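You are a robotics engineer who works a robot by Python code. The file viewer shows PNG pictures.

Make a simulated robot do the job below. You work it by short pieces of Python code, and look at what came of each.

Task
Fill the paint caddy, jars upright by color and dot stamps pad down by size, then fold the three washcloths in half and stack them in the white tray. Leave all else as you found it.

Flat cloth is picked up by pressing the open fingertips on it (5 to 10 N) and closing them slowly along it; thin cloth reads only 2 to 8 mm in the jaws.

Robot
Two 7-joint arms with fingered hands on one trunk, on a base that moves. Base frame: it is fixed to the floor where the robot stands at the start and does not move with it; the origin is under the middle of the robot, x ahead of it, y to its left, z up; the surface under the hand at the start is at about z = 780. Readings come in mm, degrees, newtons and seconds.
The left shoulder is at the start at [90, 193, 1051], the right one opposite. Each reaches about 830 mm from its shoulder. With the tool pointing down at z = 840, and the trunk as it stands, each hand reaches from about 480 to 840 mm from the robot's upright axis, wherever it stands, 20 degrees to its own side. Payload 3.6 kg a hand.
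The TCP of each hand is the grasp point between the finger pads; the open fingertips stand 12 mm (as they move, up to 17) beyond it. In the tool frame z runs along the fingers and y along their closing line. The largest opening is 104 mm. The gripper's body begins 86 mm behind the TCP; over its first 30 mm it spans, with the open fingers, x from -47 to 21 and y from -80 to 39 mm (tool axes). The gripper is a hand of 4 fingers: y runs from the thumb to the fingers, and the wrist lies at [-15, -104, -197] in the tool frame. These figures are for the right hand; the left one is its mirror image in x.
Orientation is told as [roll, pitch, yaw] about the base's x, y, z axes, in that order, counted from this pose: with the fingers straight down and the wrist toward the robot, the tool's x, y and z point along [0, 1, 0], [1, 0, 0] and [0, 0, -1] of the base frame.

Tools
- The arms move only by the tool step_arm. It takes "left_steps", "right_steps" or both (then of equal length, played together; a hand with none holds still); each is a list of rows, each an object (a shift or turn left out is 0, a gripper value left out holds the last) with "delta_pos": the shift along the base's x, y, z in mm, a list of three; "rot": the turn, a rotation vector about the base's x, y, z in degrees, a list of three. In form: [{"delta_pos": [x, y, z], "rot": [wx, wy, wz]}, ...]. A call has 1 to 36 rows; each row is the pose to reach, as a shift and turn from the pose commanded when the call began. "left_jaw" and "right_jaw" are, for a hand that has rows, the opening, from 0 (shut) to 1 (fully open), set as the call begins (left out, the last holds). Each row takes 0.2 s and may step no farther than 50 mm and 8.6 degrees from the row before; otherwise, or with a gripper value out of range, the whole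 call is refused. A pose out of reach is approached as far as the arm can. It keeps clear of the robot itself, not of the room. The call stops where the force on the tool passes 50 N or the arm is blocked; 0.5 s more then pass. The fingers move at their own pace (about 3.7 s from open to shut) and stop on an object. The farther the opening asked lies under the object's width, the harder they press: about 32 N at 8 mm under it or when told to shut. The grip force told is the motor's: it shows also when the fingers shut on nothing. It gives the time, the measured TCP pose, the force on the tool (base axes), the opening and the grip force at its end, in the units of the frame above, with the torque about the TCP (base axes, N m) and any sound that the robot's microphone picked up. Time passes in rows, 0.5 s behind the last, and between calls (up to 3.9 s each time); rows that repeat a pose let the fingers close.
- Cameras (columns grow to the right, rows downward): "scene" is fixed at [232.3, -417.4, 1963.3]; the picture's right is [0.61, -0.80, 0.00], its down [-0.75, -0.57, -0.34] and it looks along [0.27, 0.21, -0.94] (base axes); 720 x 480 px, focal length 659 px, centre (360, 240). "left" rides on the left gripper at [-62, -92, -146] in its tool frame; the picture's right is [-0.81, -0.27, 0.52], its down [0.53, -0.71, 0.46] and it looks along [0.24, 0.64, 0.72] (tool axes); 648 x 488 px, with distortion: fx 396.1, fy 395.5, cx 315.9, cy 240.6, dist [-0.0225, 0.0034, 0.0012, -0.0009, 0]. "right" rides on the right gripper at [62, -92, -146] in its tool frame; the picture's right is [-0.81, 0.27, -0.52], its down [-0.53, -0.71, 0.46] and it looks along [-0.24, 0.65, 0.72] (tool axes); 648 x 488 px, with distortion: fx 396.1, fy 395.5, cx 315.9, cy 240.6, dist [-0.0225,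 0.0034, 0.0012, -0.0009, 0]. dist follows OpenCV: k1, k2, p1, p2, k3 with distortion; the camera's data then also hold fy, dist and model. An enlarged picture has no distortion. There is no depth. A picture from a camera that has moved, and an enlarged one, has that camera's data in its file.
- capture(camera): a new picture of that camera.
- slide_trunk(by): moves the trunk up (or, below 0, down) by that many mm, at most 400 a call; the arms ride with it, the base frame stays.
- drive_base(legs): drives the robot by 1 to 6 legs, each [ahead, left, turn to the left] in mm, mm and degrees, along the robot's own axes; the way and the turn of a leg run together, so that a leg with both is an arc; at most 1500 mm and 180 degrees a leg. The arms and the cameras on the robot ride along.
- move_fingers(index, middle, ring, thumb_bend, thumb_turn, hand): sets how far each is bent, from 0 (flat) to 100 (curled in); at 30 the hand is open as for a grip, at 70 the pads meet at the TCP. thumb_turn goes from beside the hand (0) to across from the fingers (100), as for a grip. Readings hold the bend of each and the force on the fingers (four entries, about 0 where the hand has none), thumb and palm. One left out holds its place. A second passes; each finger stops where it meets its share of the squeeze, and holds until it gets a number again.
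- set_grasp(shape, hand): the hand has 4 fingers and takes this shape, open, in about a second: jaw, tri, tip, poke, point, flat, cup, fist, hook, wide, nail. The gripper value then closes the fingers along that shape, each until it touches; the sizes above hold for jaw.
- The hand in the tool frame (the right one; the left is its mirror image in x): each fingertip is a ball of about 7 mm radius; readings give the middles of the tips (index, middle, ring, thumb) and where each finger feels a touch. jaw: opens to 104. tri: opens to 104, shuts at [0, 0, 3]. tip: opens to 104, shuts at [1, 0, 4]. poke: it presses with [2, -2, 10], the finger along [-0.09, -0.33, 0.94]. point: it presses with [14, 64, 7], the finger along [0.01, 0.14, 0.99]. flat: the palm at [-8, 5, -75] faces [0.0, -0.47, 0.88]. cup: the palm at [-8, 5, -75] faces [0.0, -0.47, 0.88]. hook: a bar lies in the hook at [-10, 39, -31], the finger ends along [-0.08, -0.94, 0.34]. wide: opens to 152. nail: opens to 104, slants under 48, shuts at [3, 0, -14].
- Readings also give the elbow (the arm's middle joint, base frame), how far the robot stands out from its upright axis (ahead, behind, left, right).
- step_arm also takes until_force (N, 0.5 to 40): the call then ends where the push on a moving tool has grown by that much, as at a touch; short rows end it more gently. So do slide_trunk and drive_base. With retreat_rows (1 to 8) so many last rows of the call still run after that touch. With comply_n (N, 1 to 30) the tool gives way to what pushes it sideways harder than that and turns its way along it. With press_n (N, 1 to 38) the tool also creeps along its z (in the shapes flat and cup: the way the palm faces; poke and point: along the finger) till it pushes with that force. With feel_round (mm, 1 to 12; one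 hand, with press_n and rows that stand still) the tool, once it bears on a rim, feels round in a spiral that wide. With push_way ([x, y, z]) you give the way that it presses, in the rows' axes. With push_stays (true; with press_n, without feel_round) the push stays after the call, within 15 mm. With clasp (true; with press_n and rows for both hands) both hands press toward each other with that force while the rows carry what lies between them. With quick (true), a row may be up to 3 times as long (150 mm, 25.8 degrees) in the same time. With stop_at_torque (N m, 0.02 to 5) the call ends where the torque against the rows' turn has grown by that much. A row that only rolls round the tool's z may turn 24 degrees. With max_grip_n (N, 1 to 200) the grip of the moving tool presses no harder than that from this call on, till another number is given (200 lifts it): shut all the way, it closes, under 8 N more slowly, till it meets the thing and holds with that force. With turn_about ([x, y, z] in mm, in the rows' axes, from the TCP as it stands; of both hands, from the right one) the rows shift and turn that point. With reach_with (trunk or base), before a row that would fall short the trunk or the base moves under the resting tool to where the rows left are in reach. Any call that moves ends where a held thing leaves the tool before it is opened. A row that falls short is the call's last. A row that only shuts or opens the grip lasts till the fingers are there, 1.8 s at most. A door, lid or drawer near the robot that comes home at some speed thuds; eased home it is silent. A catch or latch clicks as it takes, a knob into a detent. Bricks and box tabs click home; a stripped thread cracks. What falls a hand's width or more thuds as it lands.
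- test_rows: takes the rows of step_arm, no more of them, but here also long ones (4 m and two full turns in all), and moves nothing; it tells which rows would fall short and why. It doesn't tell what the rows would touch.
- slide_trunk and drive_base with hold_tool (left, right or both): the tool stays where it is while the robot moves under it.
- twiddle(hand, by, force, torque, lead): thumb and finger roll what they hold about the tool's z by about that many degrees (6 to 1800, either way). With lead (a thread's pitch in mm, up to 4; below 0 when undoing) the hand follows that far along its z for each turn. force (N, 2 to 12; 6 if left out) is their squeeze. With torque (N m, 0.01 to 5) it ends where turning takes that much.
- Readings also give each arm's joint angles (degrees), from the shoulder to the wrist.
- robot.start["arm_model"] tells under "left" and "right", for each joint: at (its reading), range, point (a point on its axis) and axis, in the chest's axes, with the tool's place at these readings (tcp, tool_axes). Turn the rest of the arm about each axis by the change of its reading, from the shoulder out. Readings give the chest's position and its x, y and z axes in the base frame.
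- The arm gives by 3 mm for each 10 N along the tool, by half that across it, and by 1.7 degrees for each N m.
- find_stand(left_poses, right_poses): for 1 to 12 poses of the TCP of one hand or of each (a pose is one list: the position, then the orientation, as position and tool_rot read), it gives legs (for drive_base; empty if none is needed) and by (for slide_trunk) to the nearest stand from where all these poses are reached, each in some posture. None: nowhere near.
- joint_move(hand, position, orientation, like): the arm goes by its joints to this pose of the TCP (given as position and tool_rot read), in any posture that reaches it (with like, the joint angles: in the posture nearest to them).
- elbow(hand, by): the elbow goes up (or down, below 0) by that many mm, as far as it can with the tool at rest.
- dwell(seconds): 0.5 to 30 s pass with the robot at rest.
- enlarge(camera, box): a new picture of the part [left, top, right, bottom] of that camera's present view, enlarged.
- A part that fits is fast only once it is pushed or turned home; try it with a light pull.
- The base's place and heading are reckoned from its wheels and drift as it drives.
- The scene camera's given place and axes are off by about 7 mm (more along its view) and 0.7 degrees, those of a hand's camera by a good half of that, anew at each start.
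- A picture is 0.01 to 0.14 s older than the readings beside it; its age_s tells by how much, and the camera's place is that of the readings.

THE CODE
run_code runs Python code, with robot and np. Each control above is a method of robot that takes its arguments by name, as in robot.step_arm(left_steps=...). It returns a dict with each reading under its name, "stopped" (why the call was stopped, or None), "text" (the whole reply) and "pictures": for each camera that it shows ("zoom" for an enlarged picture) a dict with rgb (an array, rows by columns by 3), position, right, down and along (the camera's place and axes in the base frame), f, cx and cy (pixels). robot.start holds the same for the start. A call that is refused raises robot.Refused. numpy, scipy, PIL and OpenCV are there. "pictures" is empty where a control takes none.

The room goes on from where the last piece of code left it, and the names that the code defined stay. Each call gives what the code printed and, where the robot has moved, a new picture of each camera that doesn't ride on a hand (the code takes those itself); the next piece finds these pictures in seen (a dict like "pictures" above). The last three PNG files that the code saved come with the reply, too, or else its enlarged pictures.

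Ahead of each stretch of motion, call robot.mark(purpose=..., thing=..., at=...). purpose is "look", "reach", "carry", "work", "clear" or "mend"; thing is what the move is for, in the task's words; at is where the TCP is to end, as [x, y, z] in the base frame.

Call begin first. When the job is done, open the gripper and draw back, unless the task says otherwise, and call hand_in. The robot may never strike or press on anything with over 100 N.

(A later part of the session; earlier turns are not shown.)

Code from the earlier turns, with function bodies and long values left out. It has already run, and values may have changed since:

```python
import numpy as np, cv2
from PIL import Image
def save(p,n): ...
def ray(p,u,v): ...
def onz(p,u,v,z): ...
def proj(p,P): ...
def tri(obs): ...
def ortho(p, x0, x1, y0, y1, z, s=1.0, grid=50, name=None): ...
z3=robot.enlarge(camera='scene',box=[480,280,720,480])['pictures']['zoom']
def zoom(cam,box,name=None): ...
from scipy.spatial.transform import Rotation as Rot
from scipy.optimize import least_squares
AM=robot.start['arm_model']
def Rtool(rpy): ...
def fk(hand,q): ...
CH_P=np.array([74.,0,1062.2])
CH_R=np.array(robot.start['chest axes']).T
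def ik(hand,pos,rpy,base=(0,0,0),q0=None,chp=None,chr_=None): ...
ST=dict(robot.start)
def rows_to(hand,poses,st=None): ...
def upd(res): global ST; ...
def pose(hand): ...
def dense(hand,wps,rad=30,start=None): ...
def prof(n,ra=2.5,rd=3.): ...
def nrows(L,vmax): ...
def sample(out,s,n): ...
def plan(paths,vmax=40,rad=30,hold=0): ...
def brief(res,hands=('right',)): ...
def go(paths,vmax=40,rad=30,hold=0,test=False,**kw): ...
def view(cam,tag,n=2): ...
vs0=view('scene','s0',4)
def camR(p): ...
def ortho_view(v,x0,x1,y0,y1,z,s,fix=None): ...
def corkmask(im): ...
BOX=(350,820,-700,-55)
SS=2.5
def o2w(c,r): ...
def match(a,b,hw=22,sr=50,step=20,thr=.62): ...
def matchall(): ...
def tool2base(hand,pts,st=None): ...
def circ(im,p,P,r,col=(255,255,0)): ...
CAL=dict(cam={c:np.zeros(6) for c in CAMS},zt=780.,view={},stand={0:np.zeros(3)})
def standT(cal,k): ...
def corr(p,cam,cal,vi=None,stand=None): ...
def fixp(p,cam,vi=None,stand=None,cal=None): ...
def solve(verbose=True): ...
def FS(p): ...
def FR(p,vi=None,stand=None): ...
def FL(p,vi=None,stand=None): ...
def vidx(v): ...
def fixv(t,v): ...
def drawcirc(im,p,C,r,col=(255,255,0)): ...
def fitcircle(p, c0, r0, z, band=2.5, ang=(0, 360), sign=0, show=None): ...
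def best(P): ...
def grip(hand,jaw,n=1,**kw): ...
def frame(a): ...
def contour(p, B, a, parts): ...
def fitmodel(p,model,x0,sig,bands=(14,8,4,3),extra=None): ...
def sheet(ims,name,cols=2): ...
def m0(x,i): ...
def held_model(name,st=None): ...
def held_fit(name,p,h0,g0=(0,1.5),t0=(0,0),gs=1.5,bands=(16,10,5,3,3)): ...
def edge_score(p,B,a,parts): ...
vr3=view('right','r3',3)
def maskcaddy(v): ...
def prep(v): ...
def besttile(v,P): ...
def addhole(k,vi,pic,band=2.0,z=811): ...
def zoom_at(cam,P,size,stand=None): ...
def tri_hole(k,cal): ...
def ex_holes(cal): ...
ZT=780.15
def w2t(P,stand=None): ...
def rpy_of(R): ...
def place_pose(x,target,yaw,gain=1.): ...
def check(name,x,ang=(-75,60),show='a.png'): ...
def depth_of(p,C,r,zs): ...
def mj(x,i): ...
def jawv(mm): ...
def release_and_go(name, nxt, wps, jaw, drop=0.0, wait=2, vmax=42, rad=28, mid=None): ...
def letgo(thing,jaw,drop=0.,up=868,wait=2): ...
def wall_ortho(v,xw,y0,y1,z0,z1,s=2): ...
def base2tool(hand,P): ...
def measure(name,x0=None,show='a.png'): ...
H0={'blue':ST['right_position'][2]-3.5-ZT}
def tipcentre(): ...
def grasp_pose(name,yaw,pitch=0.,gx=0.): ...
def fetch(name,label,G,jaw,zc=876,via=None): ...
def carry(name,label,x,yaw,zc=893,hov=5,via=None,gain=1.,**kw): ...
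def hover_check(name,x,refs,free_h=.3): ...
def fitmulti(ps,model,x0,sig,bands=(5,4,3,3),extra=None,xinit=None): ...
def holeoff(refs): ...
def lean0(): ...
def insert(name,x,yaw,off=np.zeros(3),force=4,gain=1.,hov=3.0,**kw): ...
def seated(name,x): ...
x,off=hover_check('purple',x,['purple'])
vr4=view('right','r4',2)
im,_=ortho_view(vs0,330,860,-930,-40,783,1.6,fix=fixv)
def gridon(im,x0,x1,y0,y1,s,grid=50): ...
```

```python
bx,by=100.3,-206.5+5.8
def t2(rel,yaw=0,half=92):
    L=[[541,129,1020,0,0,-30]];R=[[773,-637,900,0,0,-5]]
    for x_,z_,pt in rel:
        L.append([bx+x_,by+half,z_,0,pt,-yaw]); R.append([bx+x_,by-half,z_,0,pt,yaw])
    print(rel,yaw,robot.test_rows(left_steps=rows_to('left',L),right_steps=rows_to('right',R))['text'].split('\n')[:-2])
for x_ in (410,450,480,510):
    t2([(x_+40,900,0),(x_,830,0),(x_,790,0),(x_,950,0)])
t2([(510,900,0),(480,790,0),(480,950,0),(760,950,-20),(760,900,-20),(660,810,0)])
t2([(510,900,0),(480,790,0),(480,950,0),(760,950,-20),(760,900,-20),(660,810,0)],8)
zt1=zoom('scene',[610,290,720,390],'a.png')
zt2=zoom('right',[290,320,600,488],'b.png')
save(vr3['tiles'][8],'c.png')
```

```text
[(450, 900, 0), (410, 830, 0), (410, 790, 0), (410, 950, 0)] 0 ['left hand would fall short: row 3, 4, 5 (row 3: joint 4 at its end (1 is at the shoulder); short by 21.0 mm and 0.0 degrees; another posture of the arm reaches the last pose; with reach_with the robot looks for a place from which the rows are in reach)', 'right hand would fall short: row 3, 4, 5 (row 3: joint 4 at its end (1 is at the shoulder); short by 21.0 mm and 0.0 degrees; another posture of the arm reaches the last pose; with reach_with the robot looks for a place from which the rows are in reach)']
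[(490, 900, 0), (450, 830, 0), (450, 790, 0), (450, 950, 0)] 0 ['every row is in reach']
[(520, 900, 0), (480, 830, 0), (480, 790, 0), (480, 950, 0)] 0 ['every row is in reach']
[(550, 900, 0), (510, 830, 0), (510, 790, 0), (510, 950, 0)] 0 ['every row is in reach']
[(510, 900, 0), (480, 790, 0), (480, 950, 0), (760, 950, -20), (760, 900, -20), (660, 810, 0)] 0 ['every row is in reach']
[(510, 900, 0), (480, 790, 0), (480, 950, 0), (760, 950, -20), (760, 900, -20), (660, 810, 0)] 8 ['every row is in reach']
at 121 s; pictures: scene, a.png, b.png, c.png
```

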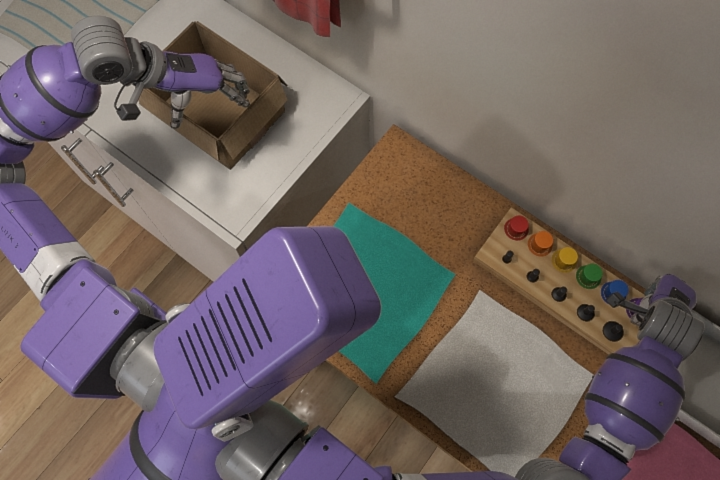

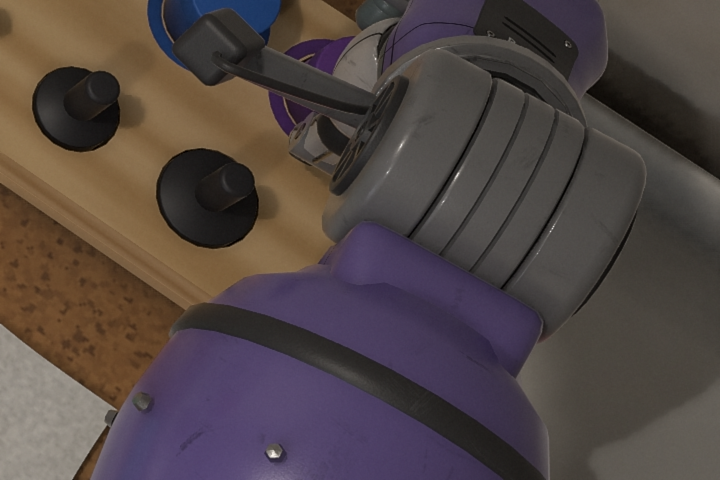

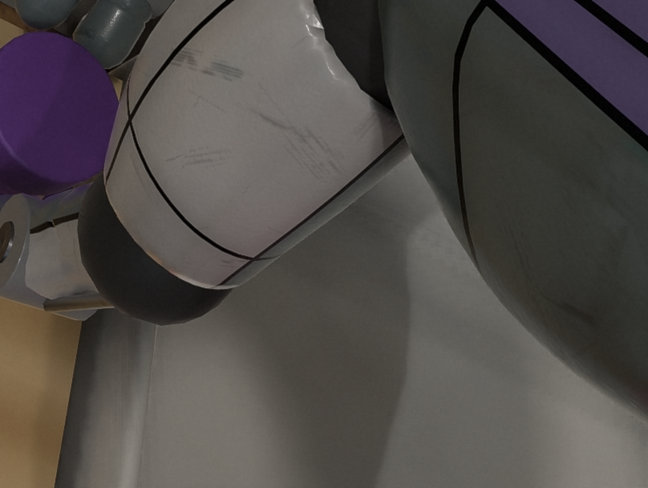

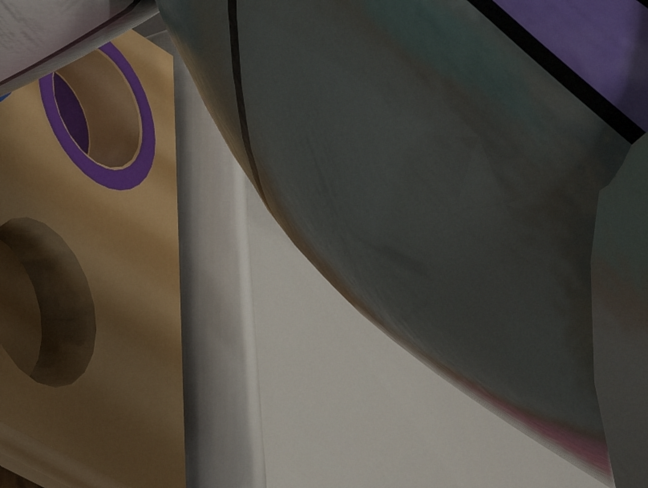

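```python
p=pose('right')
path={'right':[np.r_[p[:2],885,p[3:]],[660,-615,970,0,0,-75]]}
go(path,vmax=42,test=True)
robot.mark(purpose='look',thing='white tray and the way to it',at=[660,-615,970])
go(path,vmax=42,rad=25)
vr5=view('right','r5',3); save(vr5['full'],'a.png')
zc=zoom('scene',[470,190,680,380],'b.png')
```

```text
13 rows; every row is in reach
right fingertips at the last pose, as now bent (base frame): [[676.0, -639.0, 966.0], [658.0, -643.0, 966.0], [634.0, -614.0, 1027.0], [653.0, -588.0, 967.0]]
t=124.4 right [659.5, -614.8, 969.7] [0.3, 0.3, -75.2] F [0.1, 0.1, -0.2] open 40.2 grip 0.0 ff [0.0, 0.1, 0.0, 0.0, 0.1, 0.0] stopped None
at 124 s; pictures: scene, a.png, b.png
```

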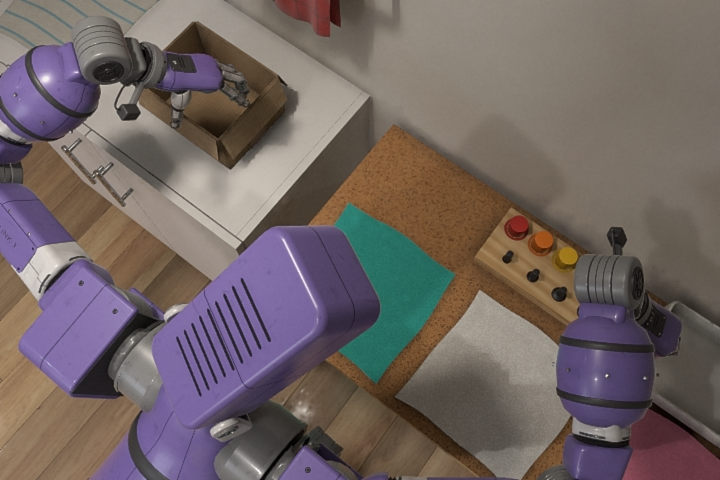

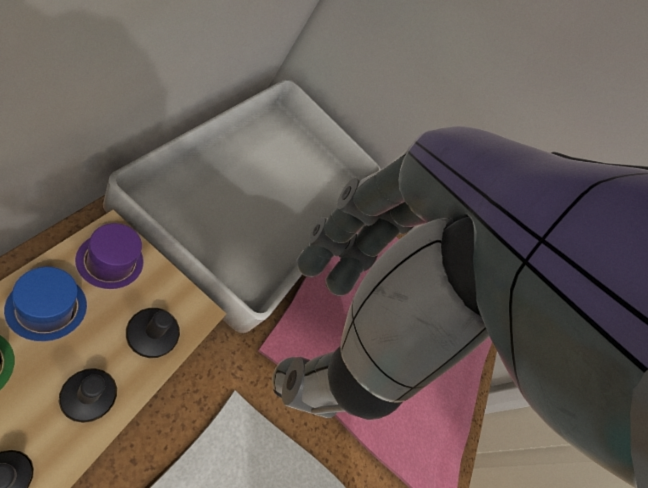

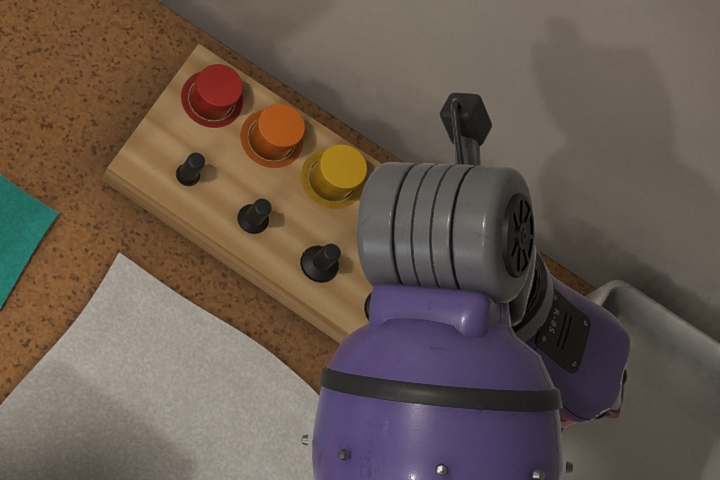

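```python
P5=FR(vr5['full'],None,1)
def onx(p,u,v,x):
    o,d=ray(p,u,v); return o+d*(x-o[0])/d[0]
print('corner',onx(P5,322,0,841),onx(P5,275,80,841))
zk=zoom('right',[440,340,640,488],'a.png')
zt3=zoom('right',[90,60,410,345],'b.png')
save(vs0['tiles'][11],'c.png')
print('skirt',onz(P5,500,412,0),onz(P5,525,406,0))
```

```text
corner [ 841.  -970.8  920.1] [ 841.  -973.2  797.9]
skirt [ -476.7 -1595.9     0. ] [ -612.1 -1730.4     0. ]
at 124 s; pictures: a.png, b.png, c.png
```

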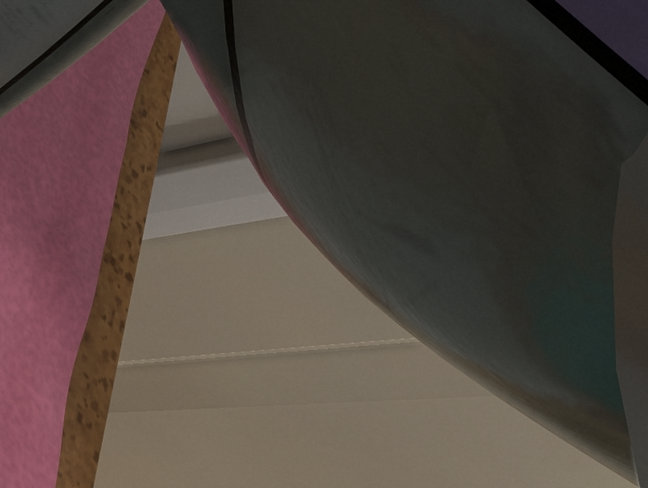

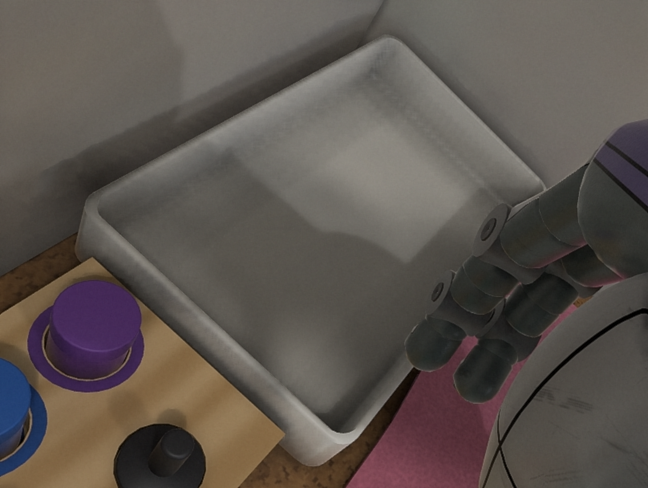

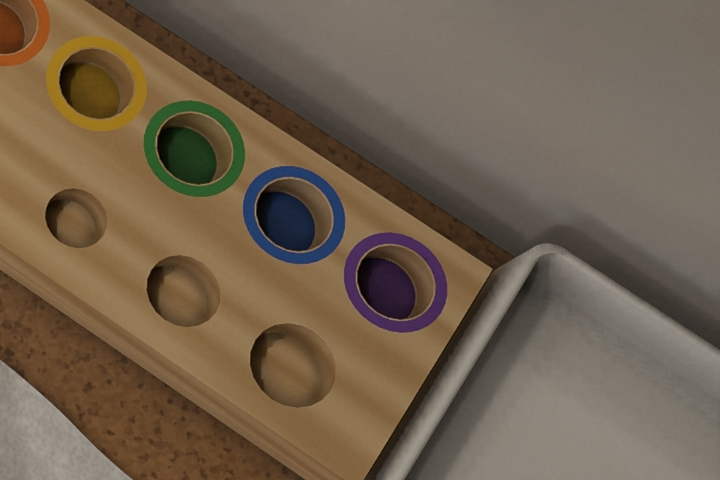

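```python
T3=FR(zt3,None,1)
a=tri([(T3,93,203),(FS(vs0['tiles'][11]),541,252)]); print('far left',a)
b=tri([(T3,343,439),(FS(z3),507,238)]); print('near left',b)
zr=(a[0][2]+b[0][2])/2
print('far right',onz(T3,390,40,zr),'right side',onz(T3,543,186,zr),onz(T3,480,122,zr))
print('near-left foot',onz(T3,312,466,ZT))
def ony(p,u,v,y):
    o,d=ray(p,u,v); return o+d*(y-o[1])/d[1]
K=FR(zk,None,1)
for uv in ((165,150),(235,138),(160,175),(150,212),(146,240),(285,217),(122,364),(410,340),(115,412),(480,395),(100,487),(630,487)): print(uv,ony(K,*uv,-972))
print('table front',onz(K,180,40,ZT),onz(K,95,485,ZT))
prep(vr5)
im,_=ortho_view(vr5,330,880,-1020,-560,zr,2,fix=fixv); a1=gridon(im,330,880,-1020,-560,2)
im,_=ortho_view(vr5,330,880,-1020,-560,783,2,fix=fixv); a2=gridon(im,330,880,-1020,-560,2)
sheet([a1,a2],'a.png'); print(ST['right_elbow'],ST['right_joint angles'],ST['stands out'])
```

```text
far left (array([ 813.1, -676.9,  830.1]), [array([1.6, 3.5]), array([ 3. , -2.6])])
near left (array([ 653.5, -685.6,  812.8]), [array([-0.5,  2.4]), array([ 1.8, -0. ])])
far right [ 819.2 -956.2  821.5] right side [ 659.2 -963.5  821.5] [ 728.6 -964.2  821.5]
near-left foot [ 653.8 -681.1  780.1]
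(165, 150) [ 257.1 -972.   672.5]
(235, 138) [ 254.8 -972.   713.3]
(160, 175) [ 241.2 -972.   656.3]
(150, 212) [ 216.8 -972.   629.7]
(146, 240) [ 196.9 -972.   610.6]
(285, 217) [ 196.9 -972.   698.5]
(122, 364) [  97.4 -972.   510.1]
(410, 340) [  98.3 -972.   698.2]
(115, 412) [  52.6 -972.   466.7]
(480, 395) [  52.9 -972.   705.1]
(100, 487) [ -26.  -972.   387.1]
(630, 487) [ -22.3 -972.   732.2]
table front [ 367.  -915.8  780.1] [ 364.8 -722.4  780.1]
[373.0, -647.0, 1078.0] [130.7, 59.1, -76.9, 91.9, 54.9, -115.1, 94.3] [610.0, 290.0, 570.0, 520.0]
at 124 s; pictures: a.png
```

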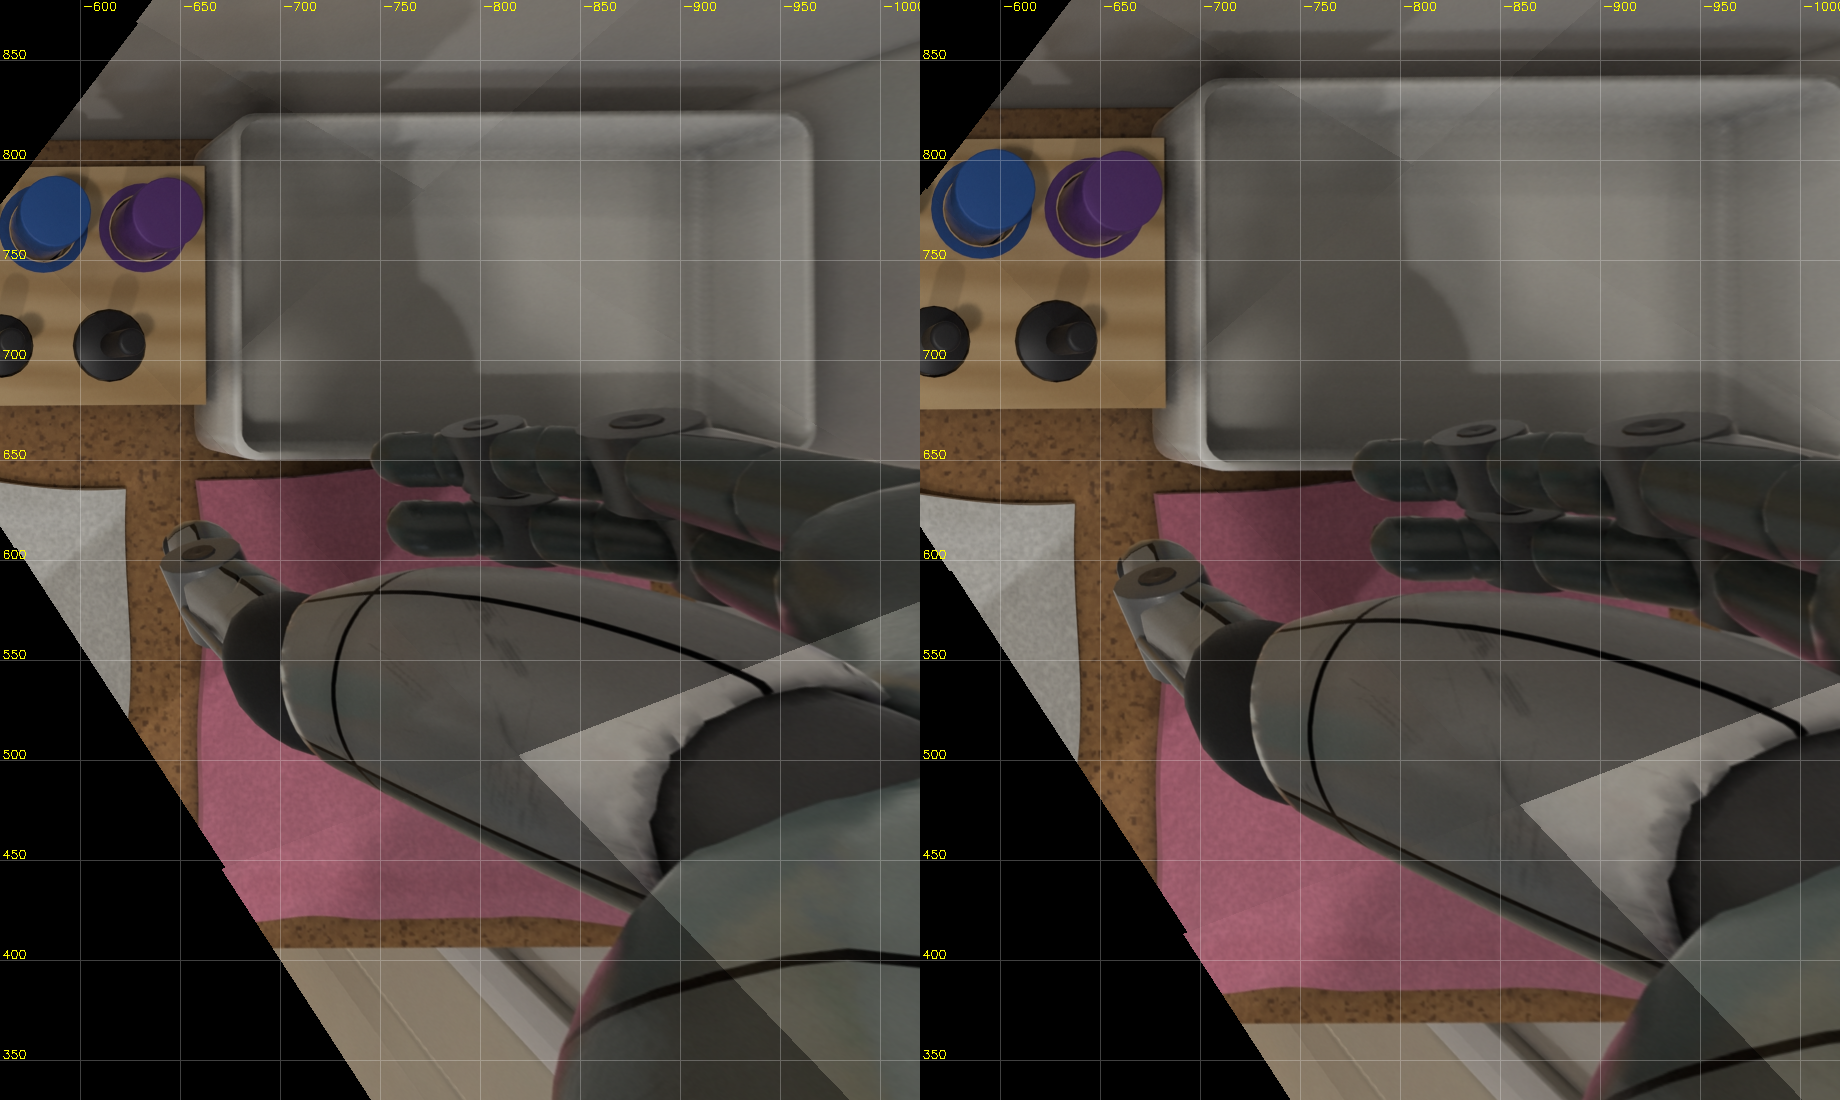

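```python
def ik_el(hand,pos,rpy,base,q0,wel=0.):
    Rb=Rot.from_euler('z',base[2],degrees=True).as_matrix(); tb=np.array([base[0],base[1],0])
    p=CH_R.T@(Rb.T@(np.array(pos)-tb)-CH_P); Rt=CH_R.T@Rb.T@Rtool(rpy)
    m=AM[hand]; lo,hi=np.array(m['range']).T; q0=np.array(q0,float)
    def f(q):
        a,R,pts=fk(hand,q); el=Rb@(CH_R@pts[3]+CH_P)+tb
        return np.r_[a-p,Rot.from_matrix(R@Rt.T).as_rotvec()*300,(q-q0)*.003,wel*(el[1]+300)]
    s=least_squares(f,np.clip(q0,lo+4,hi-4),bounds=(lo+3,hi-3),max_nfev=60)
    pts=[Rb@(CH_R@v+CH_P)+tb for v in fk(hand,s.x)[2]]
    return s.x,np.linalg.norm(s.fun[:6]),pts
QN=[100,50,-50,90,60,-75,25]
for base in [(100,-440,-15),(100,-480,-15),(60,-480,-10),(120,-450,-25),(100,-520,-20),(80,-520,0)]:
    print('base',base)
    for nm,pr,pl in (('far',[790,-905,930,0,-20,-15],[790,-730,930,0,-20,-15]),('near',[695,-905,820,0,0,-15],[695,-730,820,0,0,-15]),('pink',[510,-890,792,0,0,-15],[510,-712,792,0,0,-15]),('pinkup',[540,-890,940,0,0,-15],[540,-712,940,0,0,-15])):
        q,e,pts=ik_el('right',pr[:3],pr[3:],base,QN); q2,e2,pts2=ik_el('right',pr[:3],pr[3:],base,q,.004); ql,el_,ptl=ik_el('left',pl[:3],pl[3:],base,[120,20,-70,80,50,-70,50])
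        print(f'  {nm:7s} R err {e:.0f} elbow',pts[3].round(),'wrist',pts[5].round(),'| tucked',pts2[3].round(),f'{e2:.0f} | L err {el_:.0f}',ql.round())
```

```text
base (100, -440, -15)
  far     R err 0 elbow [ 351. -871.  990.] wrist [ 626. -877. 1080.] | tucked [ 379. -817.  942.] 0 | L err 0 [124.  -4. -82.  54.  34. -68.  66.]
  near    R err 0 elbow [ 306. -900.  965.] wrist [ 590. -892. 1017.] | tucked [ 351. -803.  881.] 0 | L err 0 [115.  -5. -79.  60.  42. -79.  66.]
  pink    R err 0 elbow [ 128. -960. 1008.] wrist [ 405. -877.  989.] | tucked [ 126. -949.  959.] 0 | L err 0 [ 108.   -3.  -86.   99.   37. -102.   94.]
  pinkup  R err 0 elbow [ 184. -958. 1017.] wrist [ 435. -877. 1137.] | tucked [ 226. -931.  945.] 0 | L err 0 [ 133.   -2.  -82.   94.   61. -100.   91.]
base (100, -480, -15)
  far     R err 0 elbow [ 353. -908.  989.] wrist [ 626. -877. 1080.] | tucked [ 385. -834.  925.] 0 | L err 0 [121.   4. -77.  67.  31. -72.  65.]
  near    R err 0 elbow [ 310. -935.  960.] wrist [ 590. -892. 1017.] | tucked [ 335. -865.  883.] 0 | L err 0 [114.   3. -79.  72.  42. -82.  68.]
  pink    R err 0 elbow [ 142. -997.  990.] wrist [ 405. -877.  989.] | tucked [ 141. -974.  919.] 0 | L err 0 [ 106.    3.  -85.  108.   36. -105.   95.]
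  pinkup  R err 0 elbow [ 201. -994. 1013.] wrist [ 435. -877. 1137.] | tucked [ 240. -965.  943.] 0 | L err 0 [ 130.    4.  -78.  103.   59. -105.   92.]
base (60, -480, -10)
  far     R err 0 elbow [ 348. -889. 1000.] wrist [ 626. -877. 1080.] | tucked [ 392. -783.  939.] 0 | L err 0 [126.  -9. -83.  41.  40. -57.  57.]
  near    R err 0 elbow [ 307. -919.  967.] wrist [ 590. -892. 1017.] | tucked [ 349. -809.  881.] 0 | L err 0 [116.  -8. -79.  52.  44. -72.  57.]
  pink    R err 0 elbow [ 140. -993.  996.] wrist [ 405. -877.  989.] | tucked [ 151. -933.  862.] 0 | L err 0 [107.  -0. -84.  99.  36. -98.  87.]
  pinkup  R err 0 elbow [ 196. -986. 1016.] wrist [ 435. -877. 1137.] | tucked [ 230. -959.  950.] 0 | L err 0 [130.  -0. -80.  93.  58. -97.  83.]
base (120, -450, -25)
  far     R err 0 elbow [ 349. -871.  998.] wrist [ 626. -877. 1080.] | tucked [ 388. -784.  943.] 0 | L err 0 [121.  16. -78.  78.  30. -80.  71.]
  near    R err 0 elbow [ 304. -905.  974.] wrist [ 590. -892. 1017.] | tucked [ 330. -841.  901.] 0 | L err 0 [113.  14. -79.  82.  41. -87.  75.]
  pink    R err 0 elbow [ 130. -962.  957.] wrist [ 405. -877.  989.] | tucked [ 148. -910.  860.] 0 | L err 0 [ 109.    9.  -87.  112.   39. -108.  104.]
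  pinkup  R err 0 elbow [ 196. -962.  998.] wrist [ 435. -877. 1137.] | tucked [ 263. -902.  906.] 0 | L err 0 [ 128.   10.  -77.  108.   59. -111.   98.]
base (100, -520, -20)
  far     R err 0 elbow [ 356. -928.  990.] wrist [ 626. -877. 1080.] | tucked [ 392. -813.  921.] 0 | L err 0 [119.  20. -75.  83.  31. -77.  67.]
  near    R err 0 elbow [ 315. -959.  960.] wrist [ 590. -892. 1017.] | tucked [ 341. -862.  873.] 0 | L err 0 [112.  19. -77.  88.  42. -86.  71.]
  pink    R err 0 elbow [  160. -1025.   948.] wrist [ 405. -877.  989.] | tucked [ 168. -967.  849.] 0 | L err 0 [ 110.   16.  -88.  121.   40. -105.  102.]
  pinkup  R err 0 elbow [  225. -1022.  1000.] wrist [ 435. -877. 1137.] | tucked [ 268. -976.  923.] 0 | L err 0 [ 127.   17.  -75.  116.   61. -109.   95.]
base (80, -520, 0)
  far     R err 0 elbow [ 363. -951.  985.] wrist [ 626. -877. 1080.] | tucked [ 401. -861.  899.] 0 | L err 0 [125. -16. -80.  44.  38. -57.  55.]
  near    R err 0 elbow [ 318. -977.  968.] wrist [ 590. -892. 1017.] | tucked [ 341. -904.  871.] 0 | L err 0 [115. -15. -80.  54.  45. -72.  56.]
  pink    R err 0 elbow [  172. -1025.  1078.] wrist [ 405. -877.  989.] | tucked [  190. -1017.  1124.] 0 | L err 0 [111.  -6. -90. 102.  39. -94.  89.]
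  pinkup  R err 0 elbow [  198. -1025.  1060.] wrist [ 435. -877. 1137.] | tucked [  198. -1025.  1060.] 0 | L err 0 [131.  -6. -79.  96.  59. -96.  82.]
at 124 s; pictures: none, as the robot has not moved
```

```python
def evalstand(base,tasks):
    out=[]
    for nm,pr,pl in tasks:
        q,e,pts=ik_el('right',pr[:3],pr[3:],base,QN); ql,el_,ptl=ik_el('left',pl[:3],pl[3:],base,[120,20,-70,80,50,-70,50])
        out.append(f'{nm}: R e{e:.0f} j4 {q[3]:.0f} j6 {q[5]:.0f} el({pts[3][0]:.0f},{pts[3][1]:.0f},{pts[3][2]:.0f}) L e{el_:.0f} j2 {ql[1]:.0f} j4 {ql[3]:.0f} j6 {ql[5]:.0f}')
    print(base,' | '.join(out))
TT=[('far',[790,-890,930,0,-18,-15],[790,-722,930,0,-18,-15]),('near',[695,-890,820,0,-5,-15],[695,-722,820,0,-5,-15])]
for th in (-20,-30,-40):
    for bx_,by_ in ((100,-400),(140,-400),(140,-350),(170,-330)):
        evalstand((bx_,by_,th),TT)
TP=[('pink',[510,-875,792,0,0,-10],[510,-707,792,0,0,-10]),('up',[560,-885,940,0,0,-15],[560,-717,940,0,0,-15])]
for b in ((140,-350,-30),(140,-350,-40),(60,-330,-30),(0,-350,-30),(0,-380,-20),(-50,-400,-20)): evalstand(b,TP)
TG=[('grey',[510,-578,792,0,0,-10],[510,-410,792,0,0,-10])]
for b in ((140,-350,-30),(60,-330,-30),(0,-350,-30),(0,-380,-20),(40,-400,-10)): evalstand(b,TG)
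```

```text
(100, -400, -20) far: R e0 j4 48 j6 -54 el(357,-812,1009) L e0 j2 -4 j4 49 j6 -69 | near: R e0 j4 69 j6 -62 el(289,-860,961) L e0 j2 -2 j4 63 j6 -79
(140, -400, -20) far: R e0 j4 66 j6 -58 el(357,-848,995) L e0 j2 -1 j4 62 j6 -77 | near: R e0 j4 82 j6 -64 el(289,-880,955) L e0 j2 -1 j4 73 j6 -85
(140, -350, -20) far: R e0 j4 54 j6 -56 el(364,-793,999) L e0 j2 -14 j4 41 j6 -69 | near: R e0 j4 72 j6 -60 el(291,-832,962) L e0 j2 -13 j4 55 j6 -79
(170, -330, -20) far: R e0 j4 61 j6 -55 el(362,-798,1001) L e0 j2 -17 j4 41 j6 -72 | near: R e0 j4 76 j6 -60 el(292,-824,963) L e0 j2 -17 j4 53 j6 -81
(100, -400, -30) far: R e2 j4 11 j6 -43 el(367,-742,1068) L e0 j2 14 j4 67 j6 -77 | near: R e0 j4 55 j6 -57 el(288,-838,982) L e0 j2 14 j4 78 j6 -85
(140, -400, -30) far: R e0 j4 50 j6 -54 el(355,-818,1012) L e0 j2 16 j4 77 j6 -84 | near: R e0 j4 70 j6 -62 el(288,-862,962) L e0 j2 14 j4 85 j6 -91
(140, -350, -30) far: R e0 j4 32 j6 -49 el(368,-755,1032) L e0 j2 5 j4 61 j6 -79 | near: R e0 j4 59 j6 -56 el(292,-815,979) L e0 j2 4 j4 71 j6 -87
(170, -330, -30) far: R e0 j4 44 j6 -52 el(367,-768,1017) L e0 j2 2 j4 62 j6 -82 | near: R e0 j4 65 j6 -59 el(295,-808,967) L e0 j2 -0 j4 70 j6 -89
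(100, -400, -40) far: R e33 j4 11 j6 -36 el(332,-731,1064) L e0 j2 32 j4 80 j6 -82 | near: R e0 j4 31 j6 -51 el(299,-784,1004) L e0 j2 30 j4 89 j6 -89
(140, -400, -40) far: R e1 j4 11 j6 -40 el(368,-739,1068) L e0 j2 32 j4 89 j6 -88 | near: R e0 j4 55 j6 -57 el(289,-834,980) L e0 j2 30 j4 96 j6 -91
(140, -350, -40) far: R e21 j4 11 j6 -40 el(359,-708,1066) L e0 j2 23 j4 76 j6 -85 | near: R e0 j4 40 j6 -54 el(303,-774,992) L e0 j2 20 j4 84 j6 -91
(170, -330, -40) far: R e8 j4 11 j6 -44 el(380,-703,1068) L e0 j2 19 j4 76 j6 -88 | near: R e0 j4 49 j6 -56 el(302,-778,981) L e0 j2 15 j4 83 j6 -95
(140, -350, -30) pink: R e0 j4 102 j6 -62 el(117,-862,960) L e0 j2 -4 j4 92 j6 -110 | up: R e0 j4 91 j6 -84 el(200,-862,1002) L e0 j2 -1 j4 86 j6 -106
(140, -350, -40) pink: R e0 j4 94 j6 -66 el(121,-846,938) L e0 j2 9 j4 102 j6 -109 | up: R e0 j4 81 j6 -81 el(195,-847,1014) L e0 j2 14 j4 96 j6 -107
(60, -330, -30) pink: R e0 j4 81 j6 -64 el(122,-827,948) L e0 j2 -2 j4 79 j6 -98 | up: R e0 j4 66 j6 -81 el(200,-810,1016) L e0 j2 -1 j4 69 j6 -97
(0, -350, -30) pink: R e0 j4 69 j6 -63 el(122,-824,951) L e0 j2 4 j4 76 j6 -93 | up: R e0 j4 48 j6 -75 el(193,-794,1044) L e0 j2 3 j4 64 j6 -93
(0, -380, -20) pink: R e0 j4 86 j6 -64 el(118,-872,952) L e0 j2 -5 j4 73 j6 -91 | up: R e0 j4 70 j6 -83 el(197,-847,1010) L e0 j2 -7 j4 59 j6 -87
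(-50, -400, -20) pink: R e0 j4 75 j6 -64 el(118,-869,950) L e0 j2 -1 j4 69 j6 -86 | up: R e0 j4 55 j6 -80 el(194,-828,1021) L e0 j2 -5 j4 52 j6 -82
(140, -350, -30) grey: R e0 j4 134 j6 -93 el(257,-815,925) L e59 j2 37 j4 141 j6 -112
(60, -330, -30) grey: R e0 j4 116 j6 -84 el(209,-781,936) L e5 j2 50 j4 141 j6 -108
(0, -350, -30) grey: R e0 j4 101 j6 -76 el(197,-776,974) L e0 j2 60 j4 135 j6 -93
(0, -380, -20) grey: R e0 j4 110 j6 -87 el(227,-796,935) L e0 j2 51 j4 131 j6 -91
(40, -400, -10) grey: R e0 j4 128 j6 -97 el(274,-820,909) L e0 j2 41 j4 132 j6 -94
at 124 s; pictures: none, as the robot has not moved
```

```python
def curbase():
    c=np.array(ST['chest position']); ax=np.array(ST['chest axes']); th=np.degrees(np.arctan2(-ax[1][0],ax[1][1]))
    return np.array([c[0]-74*np.cos(np.radians(th)),c[1]-74*np.sin(np.radians(th)),th])
def rebase(p,b):
    c=curbase(); d=c[2]-b[2]; R=Rot.from_euler('z',d,degrees=True).as_matrix()[:2,:2]
    return np.r_[R@(np.array(p[:2])-b[:2])+c[:2],p[2],p[3],p[4],p[5]+d]
def teststand(b,L,R,preL=[],preR=[]):
    b=np.array(b,float); t=robot.test_rows(left_steps=rows_to('left',preL+[rebase(p,b) for p in L]),right_steps=rows_to('right',preR+[rebase(p,b) for p in R]))['text']
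    print(b,[l for l in t.split('\n') if 'fingertips' not in l])
print(curbase())
tealL=[[506,-115,z,-7,0,-5] for z in (880,792,950)]; tealR=[[510,-280,z,0,0,0] for z in (880,792,950)]
bt=np.array([45,-200,0.])
teststand(bt,tealL,tealR)
preL=[rebase(p,bt) for p in tealL]; preR=[rebase(p,bt) for p in tealR]
trL=[[700,-725,990,-7,-5,-10],[790,-725,960,-7,-18,-10],[790,-725,900,-7,-18,-10],[695,-725,820,-7,-5,-10]]
trR=[[700,-890,990,0,-5,-5],[790,-890,960,0,-18,-5],[790,-890,900,0,-18,-5],[695,-890,820,0,-5,-5]]
for b in ([140,-350,-25],[140,-380,-22],[160,-370,-25],[120,-400,-20]): teststand(b,trL,trR,preL,preR)
```

```text
[ 100.4 -200.4   -0.1]
[  45. -200.    0.] ['every row is in reach']
[ 140. -350.  -25.] ['every row is in reach']
[ 140. -380.  -22.] ['every row is in reach']
[ 160. -370.  -25.] ['every row is in reach']
[ 120. -400.  -20.] ['every row is in reach']
at 124 s; pictures: scene
```

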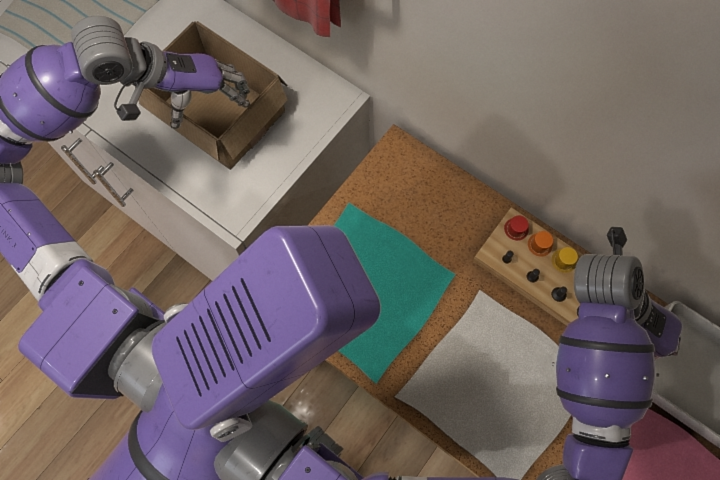

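```python
robot.mark(purpose='reach',thing='teal washcloth',at=[511,-280,793])
res=upd(robot.drive_base(legs=[[-55,0,0]])); STAND=2; CAL['stand'][2]=CAL['stand'][1].copy(); print(res['robot x, y, heading'],res['stopped'],curbase())
vr6=view('right','r6',3); prep(vr6); save(vr6['full'],'c.png')
res=upd(robot.set_grasp(shape='jaw',hand='right'))
path={'left':[[500,-40,1000,-3,0,-15],[509,-115,835,-7,0,-5]],'right':[[530,-340,930,0,0,-15],[513,-280,835,0,0,0]]}
go(path,vmax=42,rad=80,test=True)
res=go(path,vmax=42,rad=80,left_jaw=.48,right_jaw=.48)
print(res['left_fingertips'],res['right_fingertips'],res['right_elbow'],res['left_elbow'])
vr7=view('right','r7',3); prep(vr7); vl7=view('left','l7',3); prep(vl7)
save(vr7['full'],'a.png'); save(vl7['full'],'b.png')
```

```text
[46.0, -201.3, 0.1] None [  42.8 -200.6    0.1]
13 rows; every row is in reach
left fingertips at the last pose, as now bent (base frame): [[567.0, -126.0, 833.0], [569.0, -110.0, 830.0], [571.0, -92.0, 832.0], [450.0, -110.0, 833.0]]
right fingertips at the last pose, as now bent (base frame): [[571.0, -274.0, 832.0], [572.0, -291.0, 831.0], [564.0, -307.0, 833.0], [454.0, -280.0, 833.0]]
t=129.7 left [508.8, -115.5, 834.8] [-7.1, 0.2, -4.9] F [0.0, -0.1, -0.3] open 49.7 grip 0.0 ff [0.0, 0.0, 0.1, 0.0, 0.0, 0.0] stopped None
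t=129.7 right [512.6, -279.8, 834.6] [-0.1, -0.2, 0.2] F [0.1, -0.4, 0.2] open 50.0 grip 0.0 ff [0.0, 0.0, 0.0, 0.0, 0.0, 0.1] stopped None
[[-6.0, 32.4, 3.6], [11.1, 31.8, 3.8], [27.0, 33.9, 0.0], [0.7, -32.7, 3.4]] [[6.1, 31.4, 3.6], [-11.3, 32.2, 4.0], [-26.5, 32.4, 0.2], [0.3, -33.4, 3.2]] [381.0, -583.0, 1026.0] [349.0, 215.0, 1015.0]
at 130 s; pictures: scene, c.png, a.png, b.png
```

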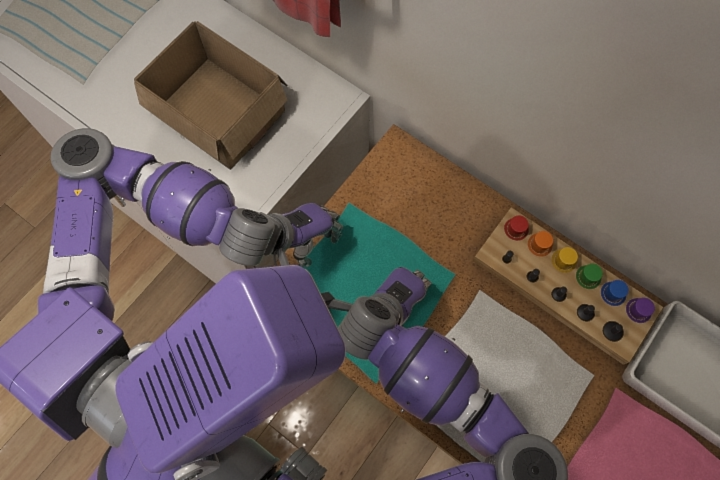

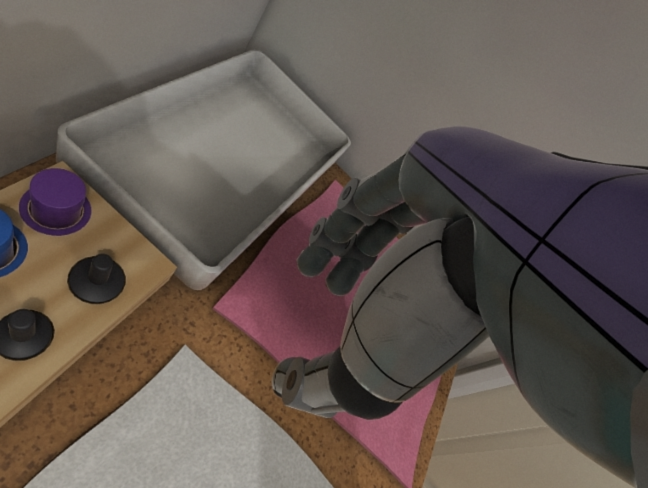

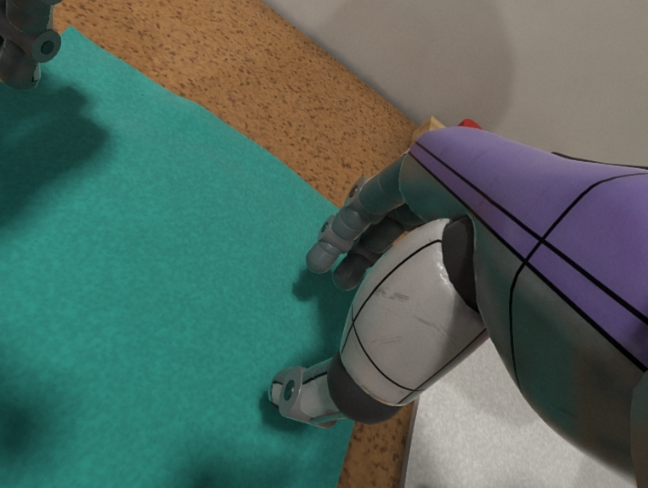

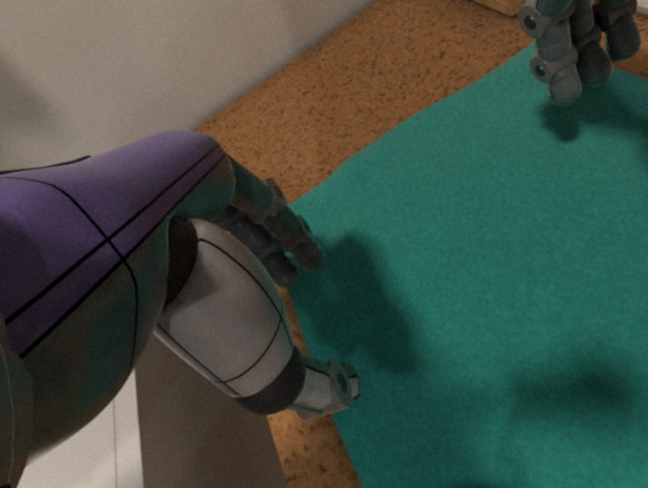

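```python
def prep_w(v,stand=None):
    fx=lambda t,v_: fixp(t,v_['cam'],None,stand)
    im,ok=ortho_view(v,*BOX,ZT,SS,fix=fx); d=dict(o=im)
    d['m']=cv2.erode((corkmask(im)&ok).astype(np.uint8),np.ones((7,7),np.uint8)); maskcaddy(d)
    g=np.log(cv2.cvtColor(im,cv2.COLOR_RGB2GRAY).astype(np.float32)+10); d['g']=cv2.GaussianBlur(g,(0,0),1.5)-cv2.GaussianBlur(g,(0,0),6); return d
REF=[prep_w(vs0)]
def register(views,stand,hw=22):
    A=[];B=[]
    for v in views:
        d=prep_w(v,stand)
        for ref in REF:
            m=match(d,ref,hw=hw,step=14)
            if len(m)>4:
                dd=m[:,3:5]-m[:,:2]; m=m[np.linalg.norm(dd-np.median(dd,0),axis=1)<4]; print(v['tag'],len(m),np.median(dd,0)); A.append(m[:,:2]);B.append(m[:,3:5])
    A=np.vstack(A);B=np.vstack(B); c=np.array([600,-350.])
    f=lambda s:np.r_[(((A-c)@Rot.from_euler('z',s[2],degrees=True).as_matrix()[:2,:2].T+c+s[:2])-B).ravel(),s[2]*3]
    s=least_squares(f,np.zeros(3),loss='soft_l1',f_scale=.5); CAL['stand'][stand]=CAL['stand'][stand]+s.x; print('stand',stand,np.round(CAL['stand'][stand],2).tolist(),'rms',np.std(s.fun).round(2))
register([vr6,vr7,vl7],2)
def clothmask(im,name):
    h=cv2.cvtColor(cv2.GaussianBlur(im,(0,0),1),cv2.COLOR_RGB2HSV).astype(int)
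    if name=='teal': return (h[...,0]>70)&(h[...,0]<100)&(h[...,1]>110)
    if name=='pink': return (h[...,0]>160)&(h[...,1]>70)
    return (h[...,1]<45)&(h[...,2]>70)
fxs=lambda t,v_: fixp(t,v_['cam'],None,v_['stand'])
im,_=ortho_view(vs0,350,660,-700,-55,783,2,fix=fxs)
for nm,ys in (('teal',(-100,-115,-160,-200,-240,-280,-320)),('grey',(-395,-410,-450,-500,-550,-575,-590))):
    m=clothmask(im,nm)
    for y in ys:
        r_=np.where(m[:,int((-55-y)*2)])[0]; r_=r_[(r_>20)&(r_<590)]; print(nm,y,660-r_.min()/2,660-r_.max()/2)
P6=FR(vr6['full'],None,2)
# side wall: corner line seen from two places
def plane(p,a,b):
    o,d1=ray(p,*a);_,d2=ray(p,*b); n=np.cross(d1,d2); return o,n/np.linalg.norm(n)
def vline(obs):
    A=[];b=[]
    for p,uvs in obs:
        for uv in uvs:
            o,d=ray(p,*uv); n=np.array([-d[1],d[0]]); n/=np.linalg.norm(n); A.append(n); b.append(n@o[:2])
    return np.linalg.lstsq(np.array(A),np.array(b),rcond=None)[0]
print('corner',vline([(P5,[(322,0),(281,70)]),(P6,[(271,0),(248,44)])]))
print('pink FR',onz(P6,335,180,783),'FL',onz(P6,215,307,783),'NL',onz(P6,411,487,783),'tray NR',onz(P6,349,143,822),'FR',onz(P6,257,52,822))
a=np.clip(vr5['tiles'][1]['rgb'].astype(float)*3-200,0,255).astype(np.uint8); b=np.clip(vr6['tiles'][1]['rgb'].astype(float)*3-200,0,255).astype(np.uint8)
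sheet([a,b,vr5['tiles'][8]['rgb'],vr6['tiles'][8]['rgb']],'a.png')
```

```text
r6 133 [0.5 0.3]
r7 430 [ 0.7 -0.2]
l7 441 [ 1.6 -0.4]
stand 2 [-2.27, 0.47, -0.21] rms 0.37
teal -100 629.0 379.5
teal -115 630.0 382.5
teal -160 634.0 387.0
teal -200 638.5 386.5
teal -240 637.5 391.5
teal -280 633.0 527.0
teal -320 633.0 543.5
grey -395 636.5 388.0
grey -410 636.0 389.5
grey -450 637.0 391.0
grey -500 640.5 387.5
grey -550 636.5 387.5
grey -575 632.0 386.0
grey -590 630.0 383.5
corner [ 837.3 -960.9]
pink FR [ 635.  -930.9  783. ] FL [ 632.7 -679.7  783. ] NL [ 380.4 -680.8  783. ] tray NR [ 655.6 -957.   822. ] FR [ 820.3 -955.6  822. ]
at 130 s; pictures: a.png
```

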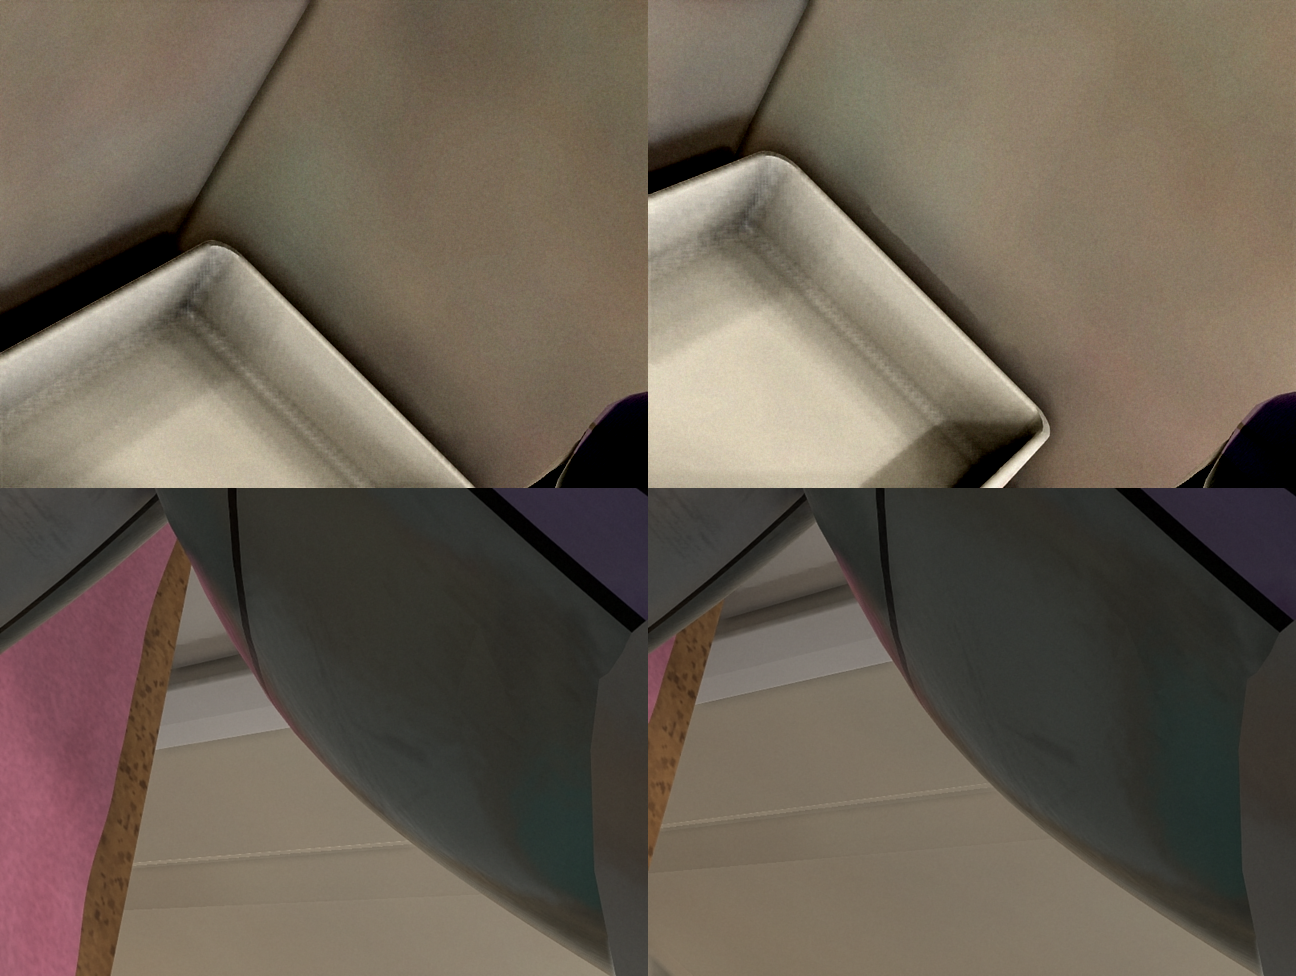

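```python
f5=lambda i:FR(vr5['tiles'][i],None,1); f6=lambda i:FR(vr6['tiles'][i],None,2)
print('corner',vline([(f5(1),[(310,0),(185,220)]),(f6(1),[(160,0),(94,140)])]),'door edge',vline([(f5(8),[(158,261),(300,241)]),(f6(8),[(46,216),(242,173)])]))
def both(res): brief(res,['left','right']); return res
def still(n): return dict(left_steps=[dict(delta_pos=[0,0,0])]*n,right_steps=[dict(delta_pos=[0,0,0])]*n)
robot.mark(purpose='reach',thing='teal washcloth',at=[512,-280,793])
go({'left':[[507.5,-115,797,-7,0,-5]],'right':[[512,-280,797,0,0,0]]},vmax=18)
robot.mark(purpose='work',thing='teal washcloth',at=[512,-280,793])
res=both(upd(robot.step_arm(**still(4),press_n=7)))
```

```text
corner [ 843.6 -971.8] door edge [ 208.6 -960.7]
t=130.8 left [508.1, -114.7, 797.0] [-6.7, -0.1, -5.0] F [-0.2, 0.3, -0.1] open 49.7 grip 0.0 ff [0.1, 0.0, 0.0, 0.0, 0.0, 0.1] stopped None
t=130.8 right [512.0, -280.3, 797.1] [0.0, -0.2, 0.1] F [-0.1, 0.0, 0.2] open 50.0 grip 0.1 ff [0.1, 0.0, 0.0, 0.0, 0.1, 0.0] stopped None
t=132.1 left [508.2, -115.0, 794.2] [-6.7, -0.5, -4.9] F [0.3, 1.4, 7.9] open 50.0 grip 0.0 ff [0.0, 0.1, 0.0, 0.1, 0.0, 0.0] stopped None
t=132.1 right [512.7, -279.8, 793.9] [0.1, 0.1, -0.4] F [-0.1, -0.5, 6.3] open 50.0 grip 0.1 ff [0.1, 0.0, 0.1, 0.0, 0.1, 0.0] stopped None
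at 132 s; pictures: scene
```

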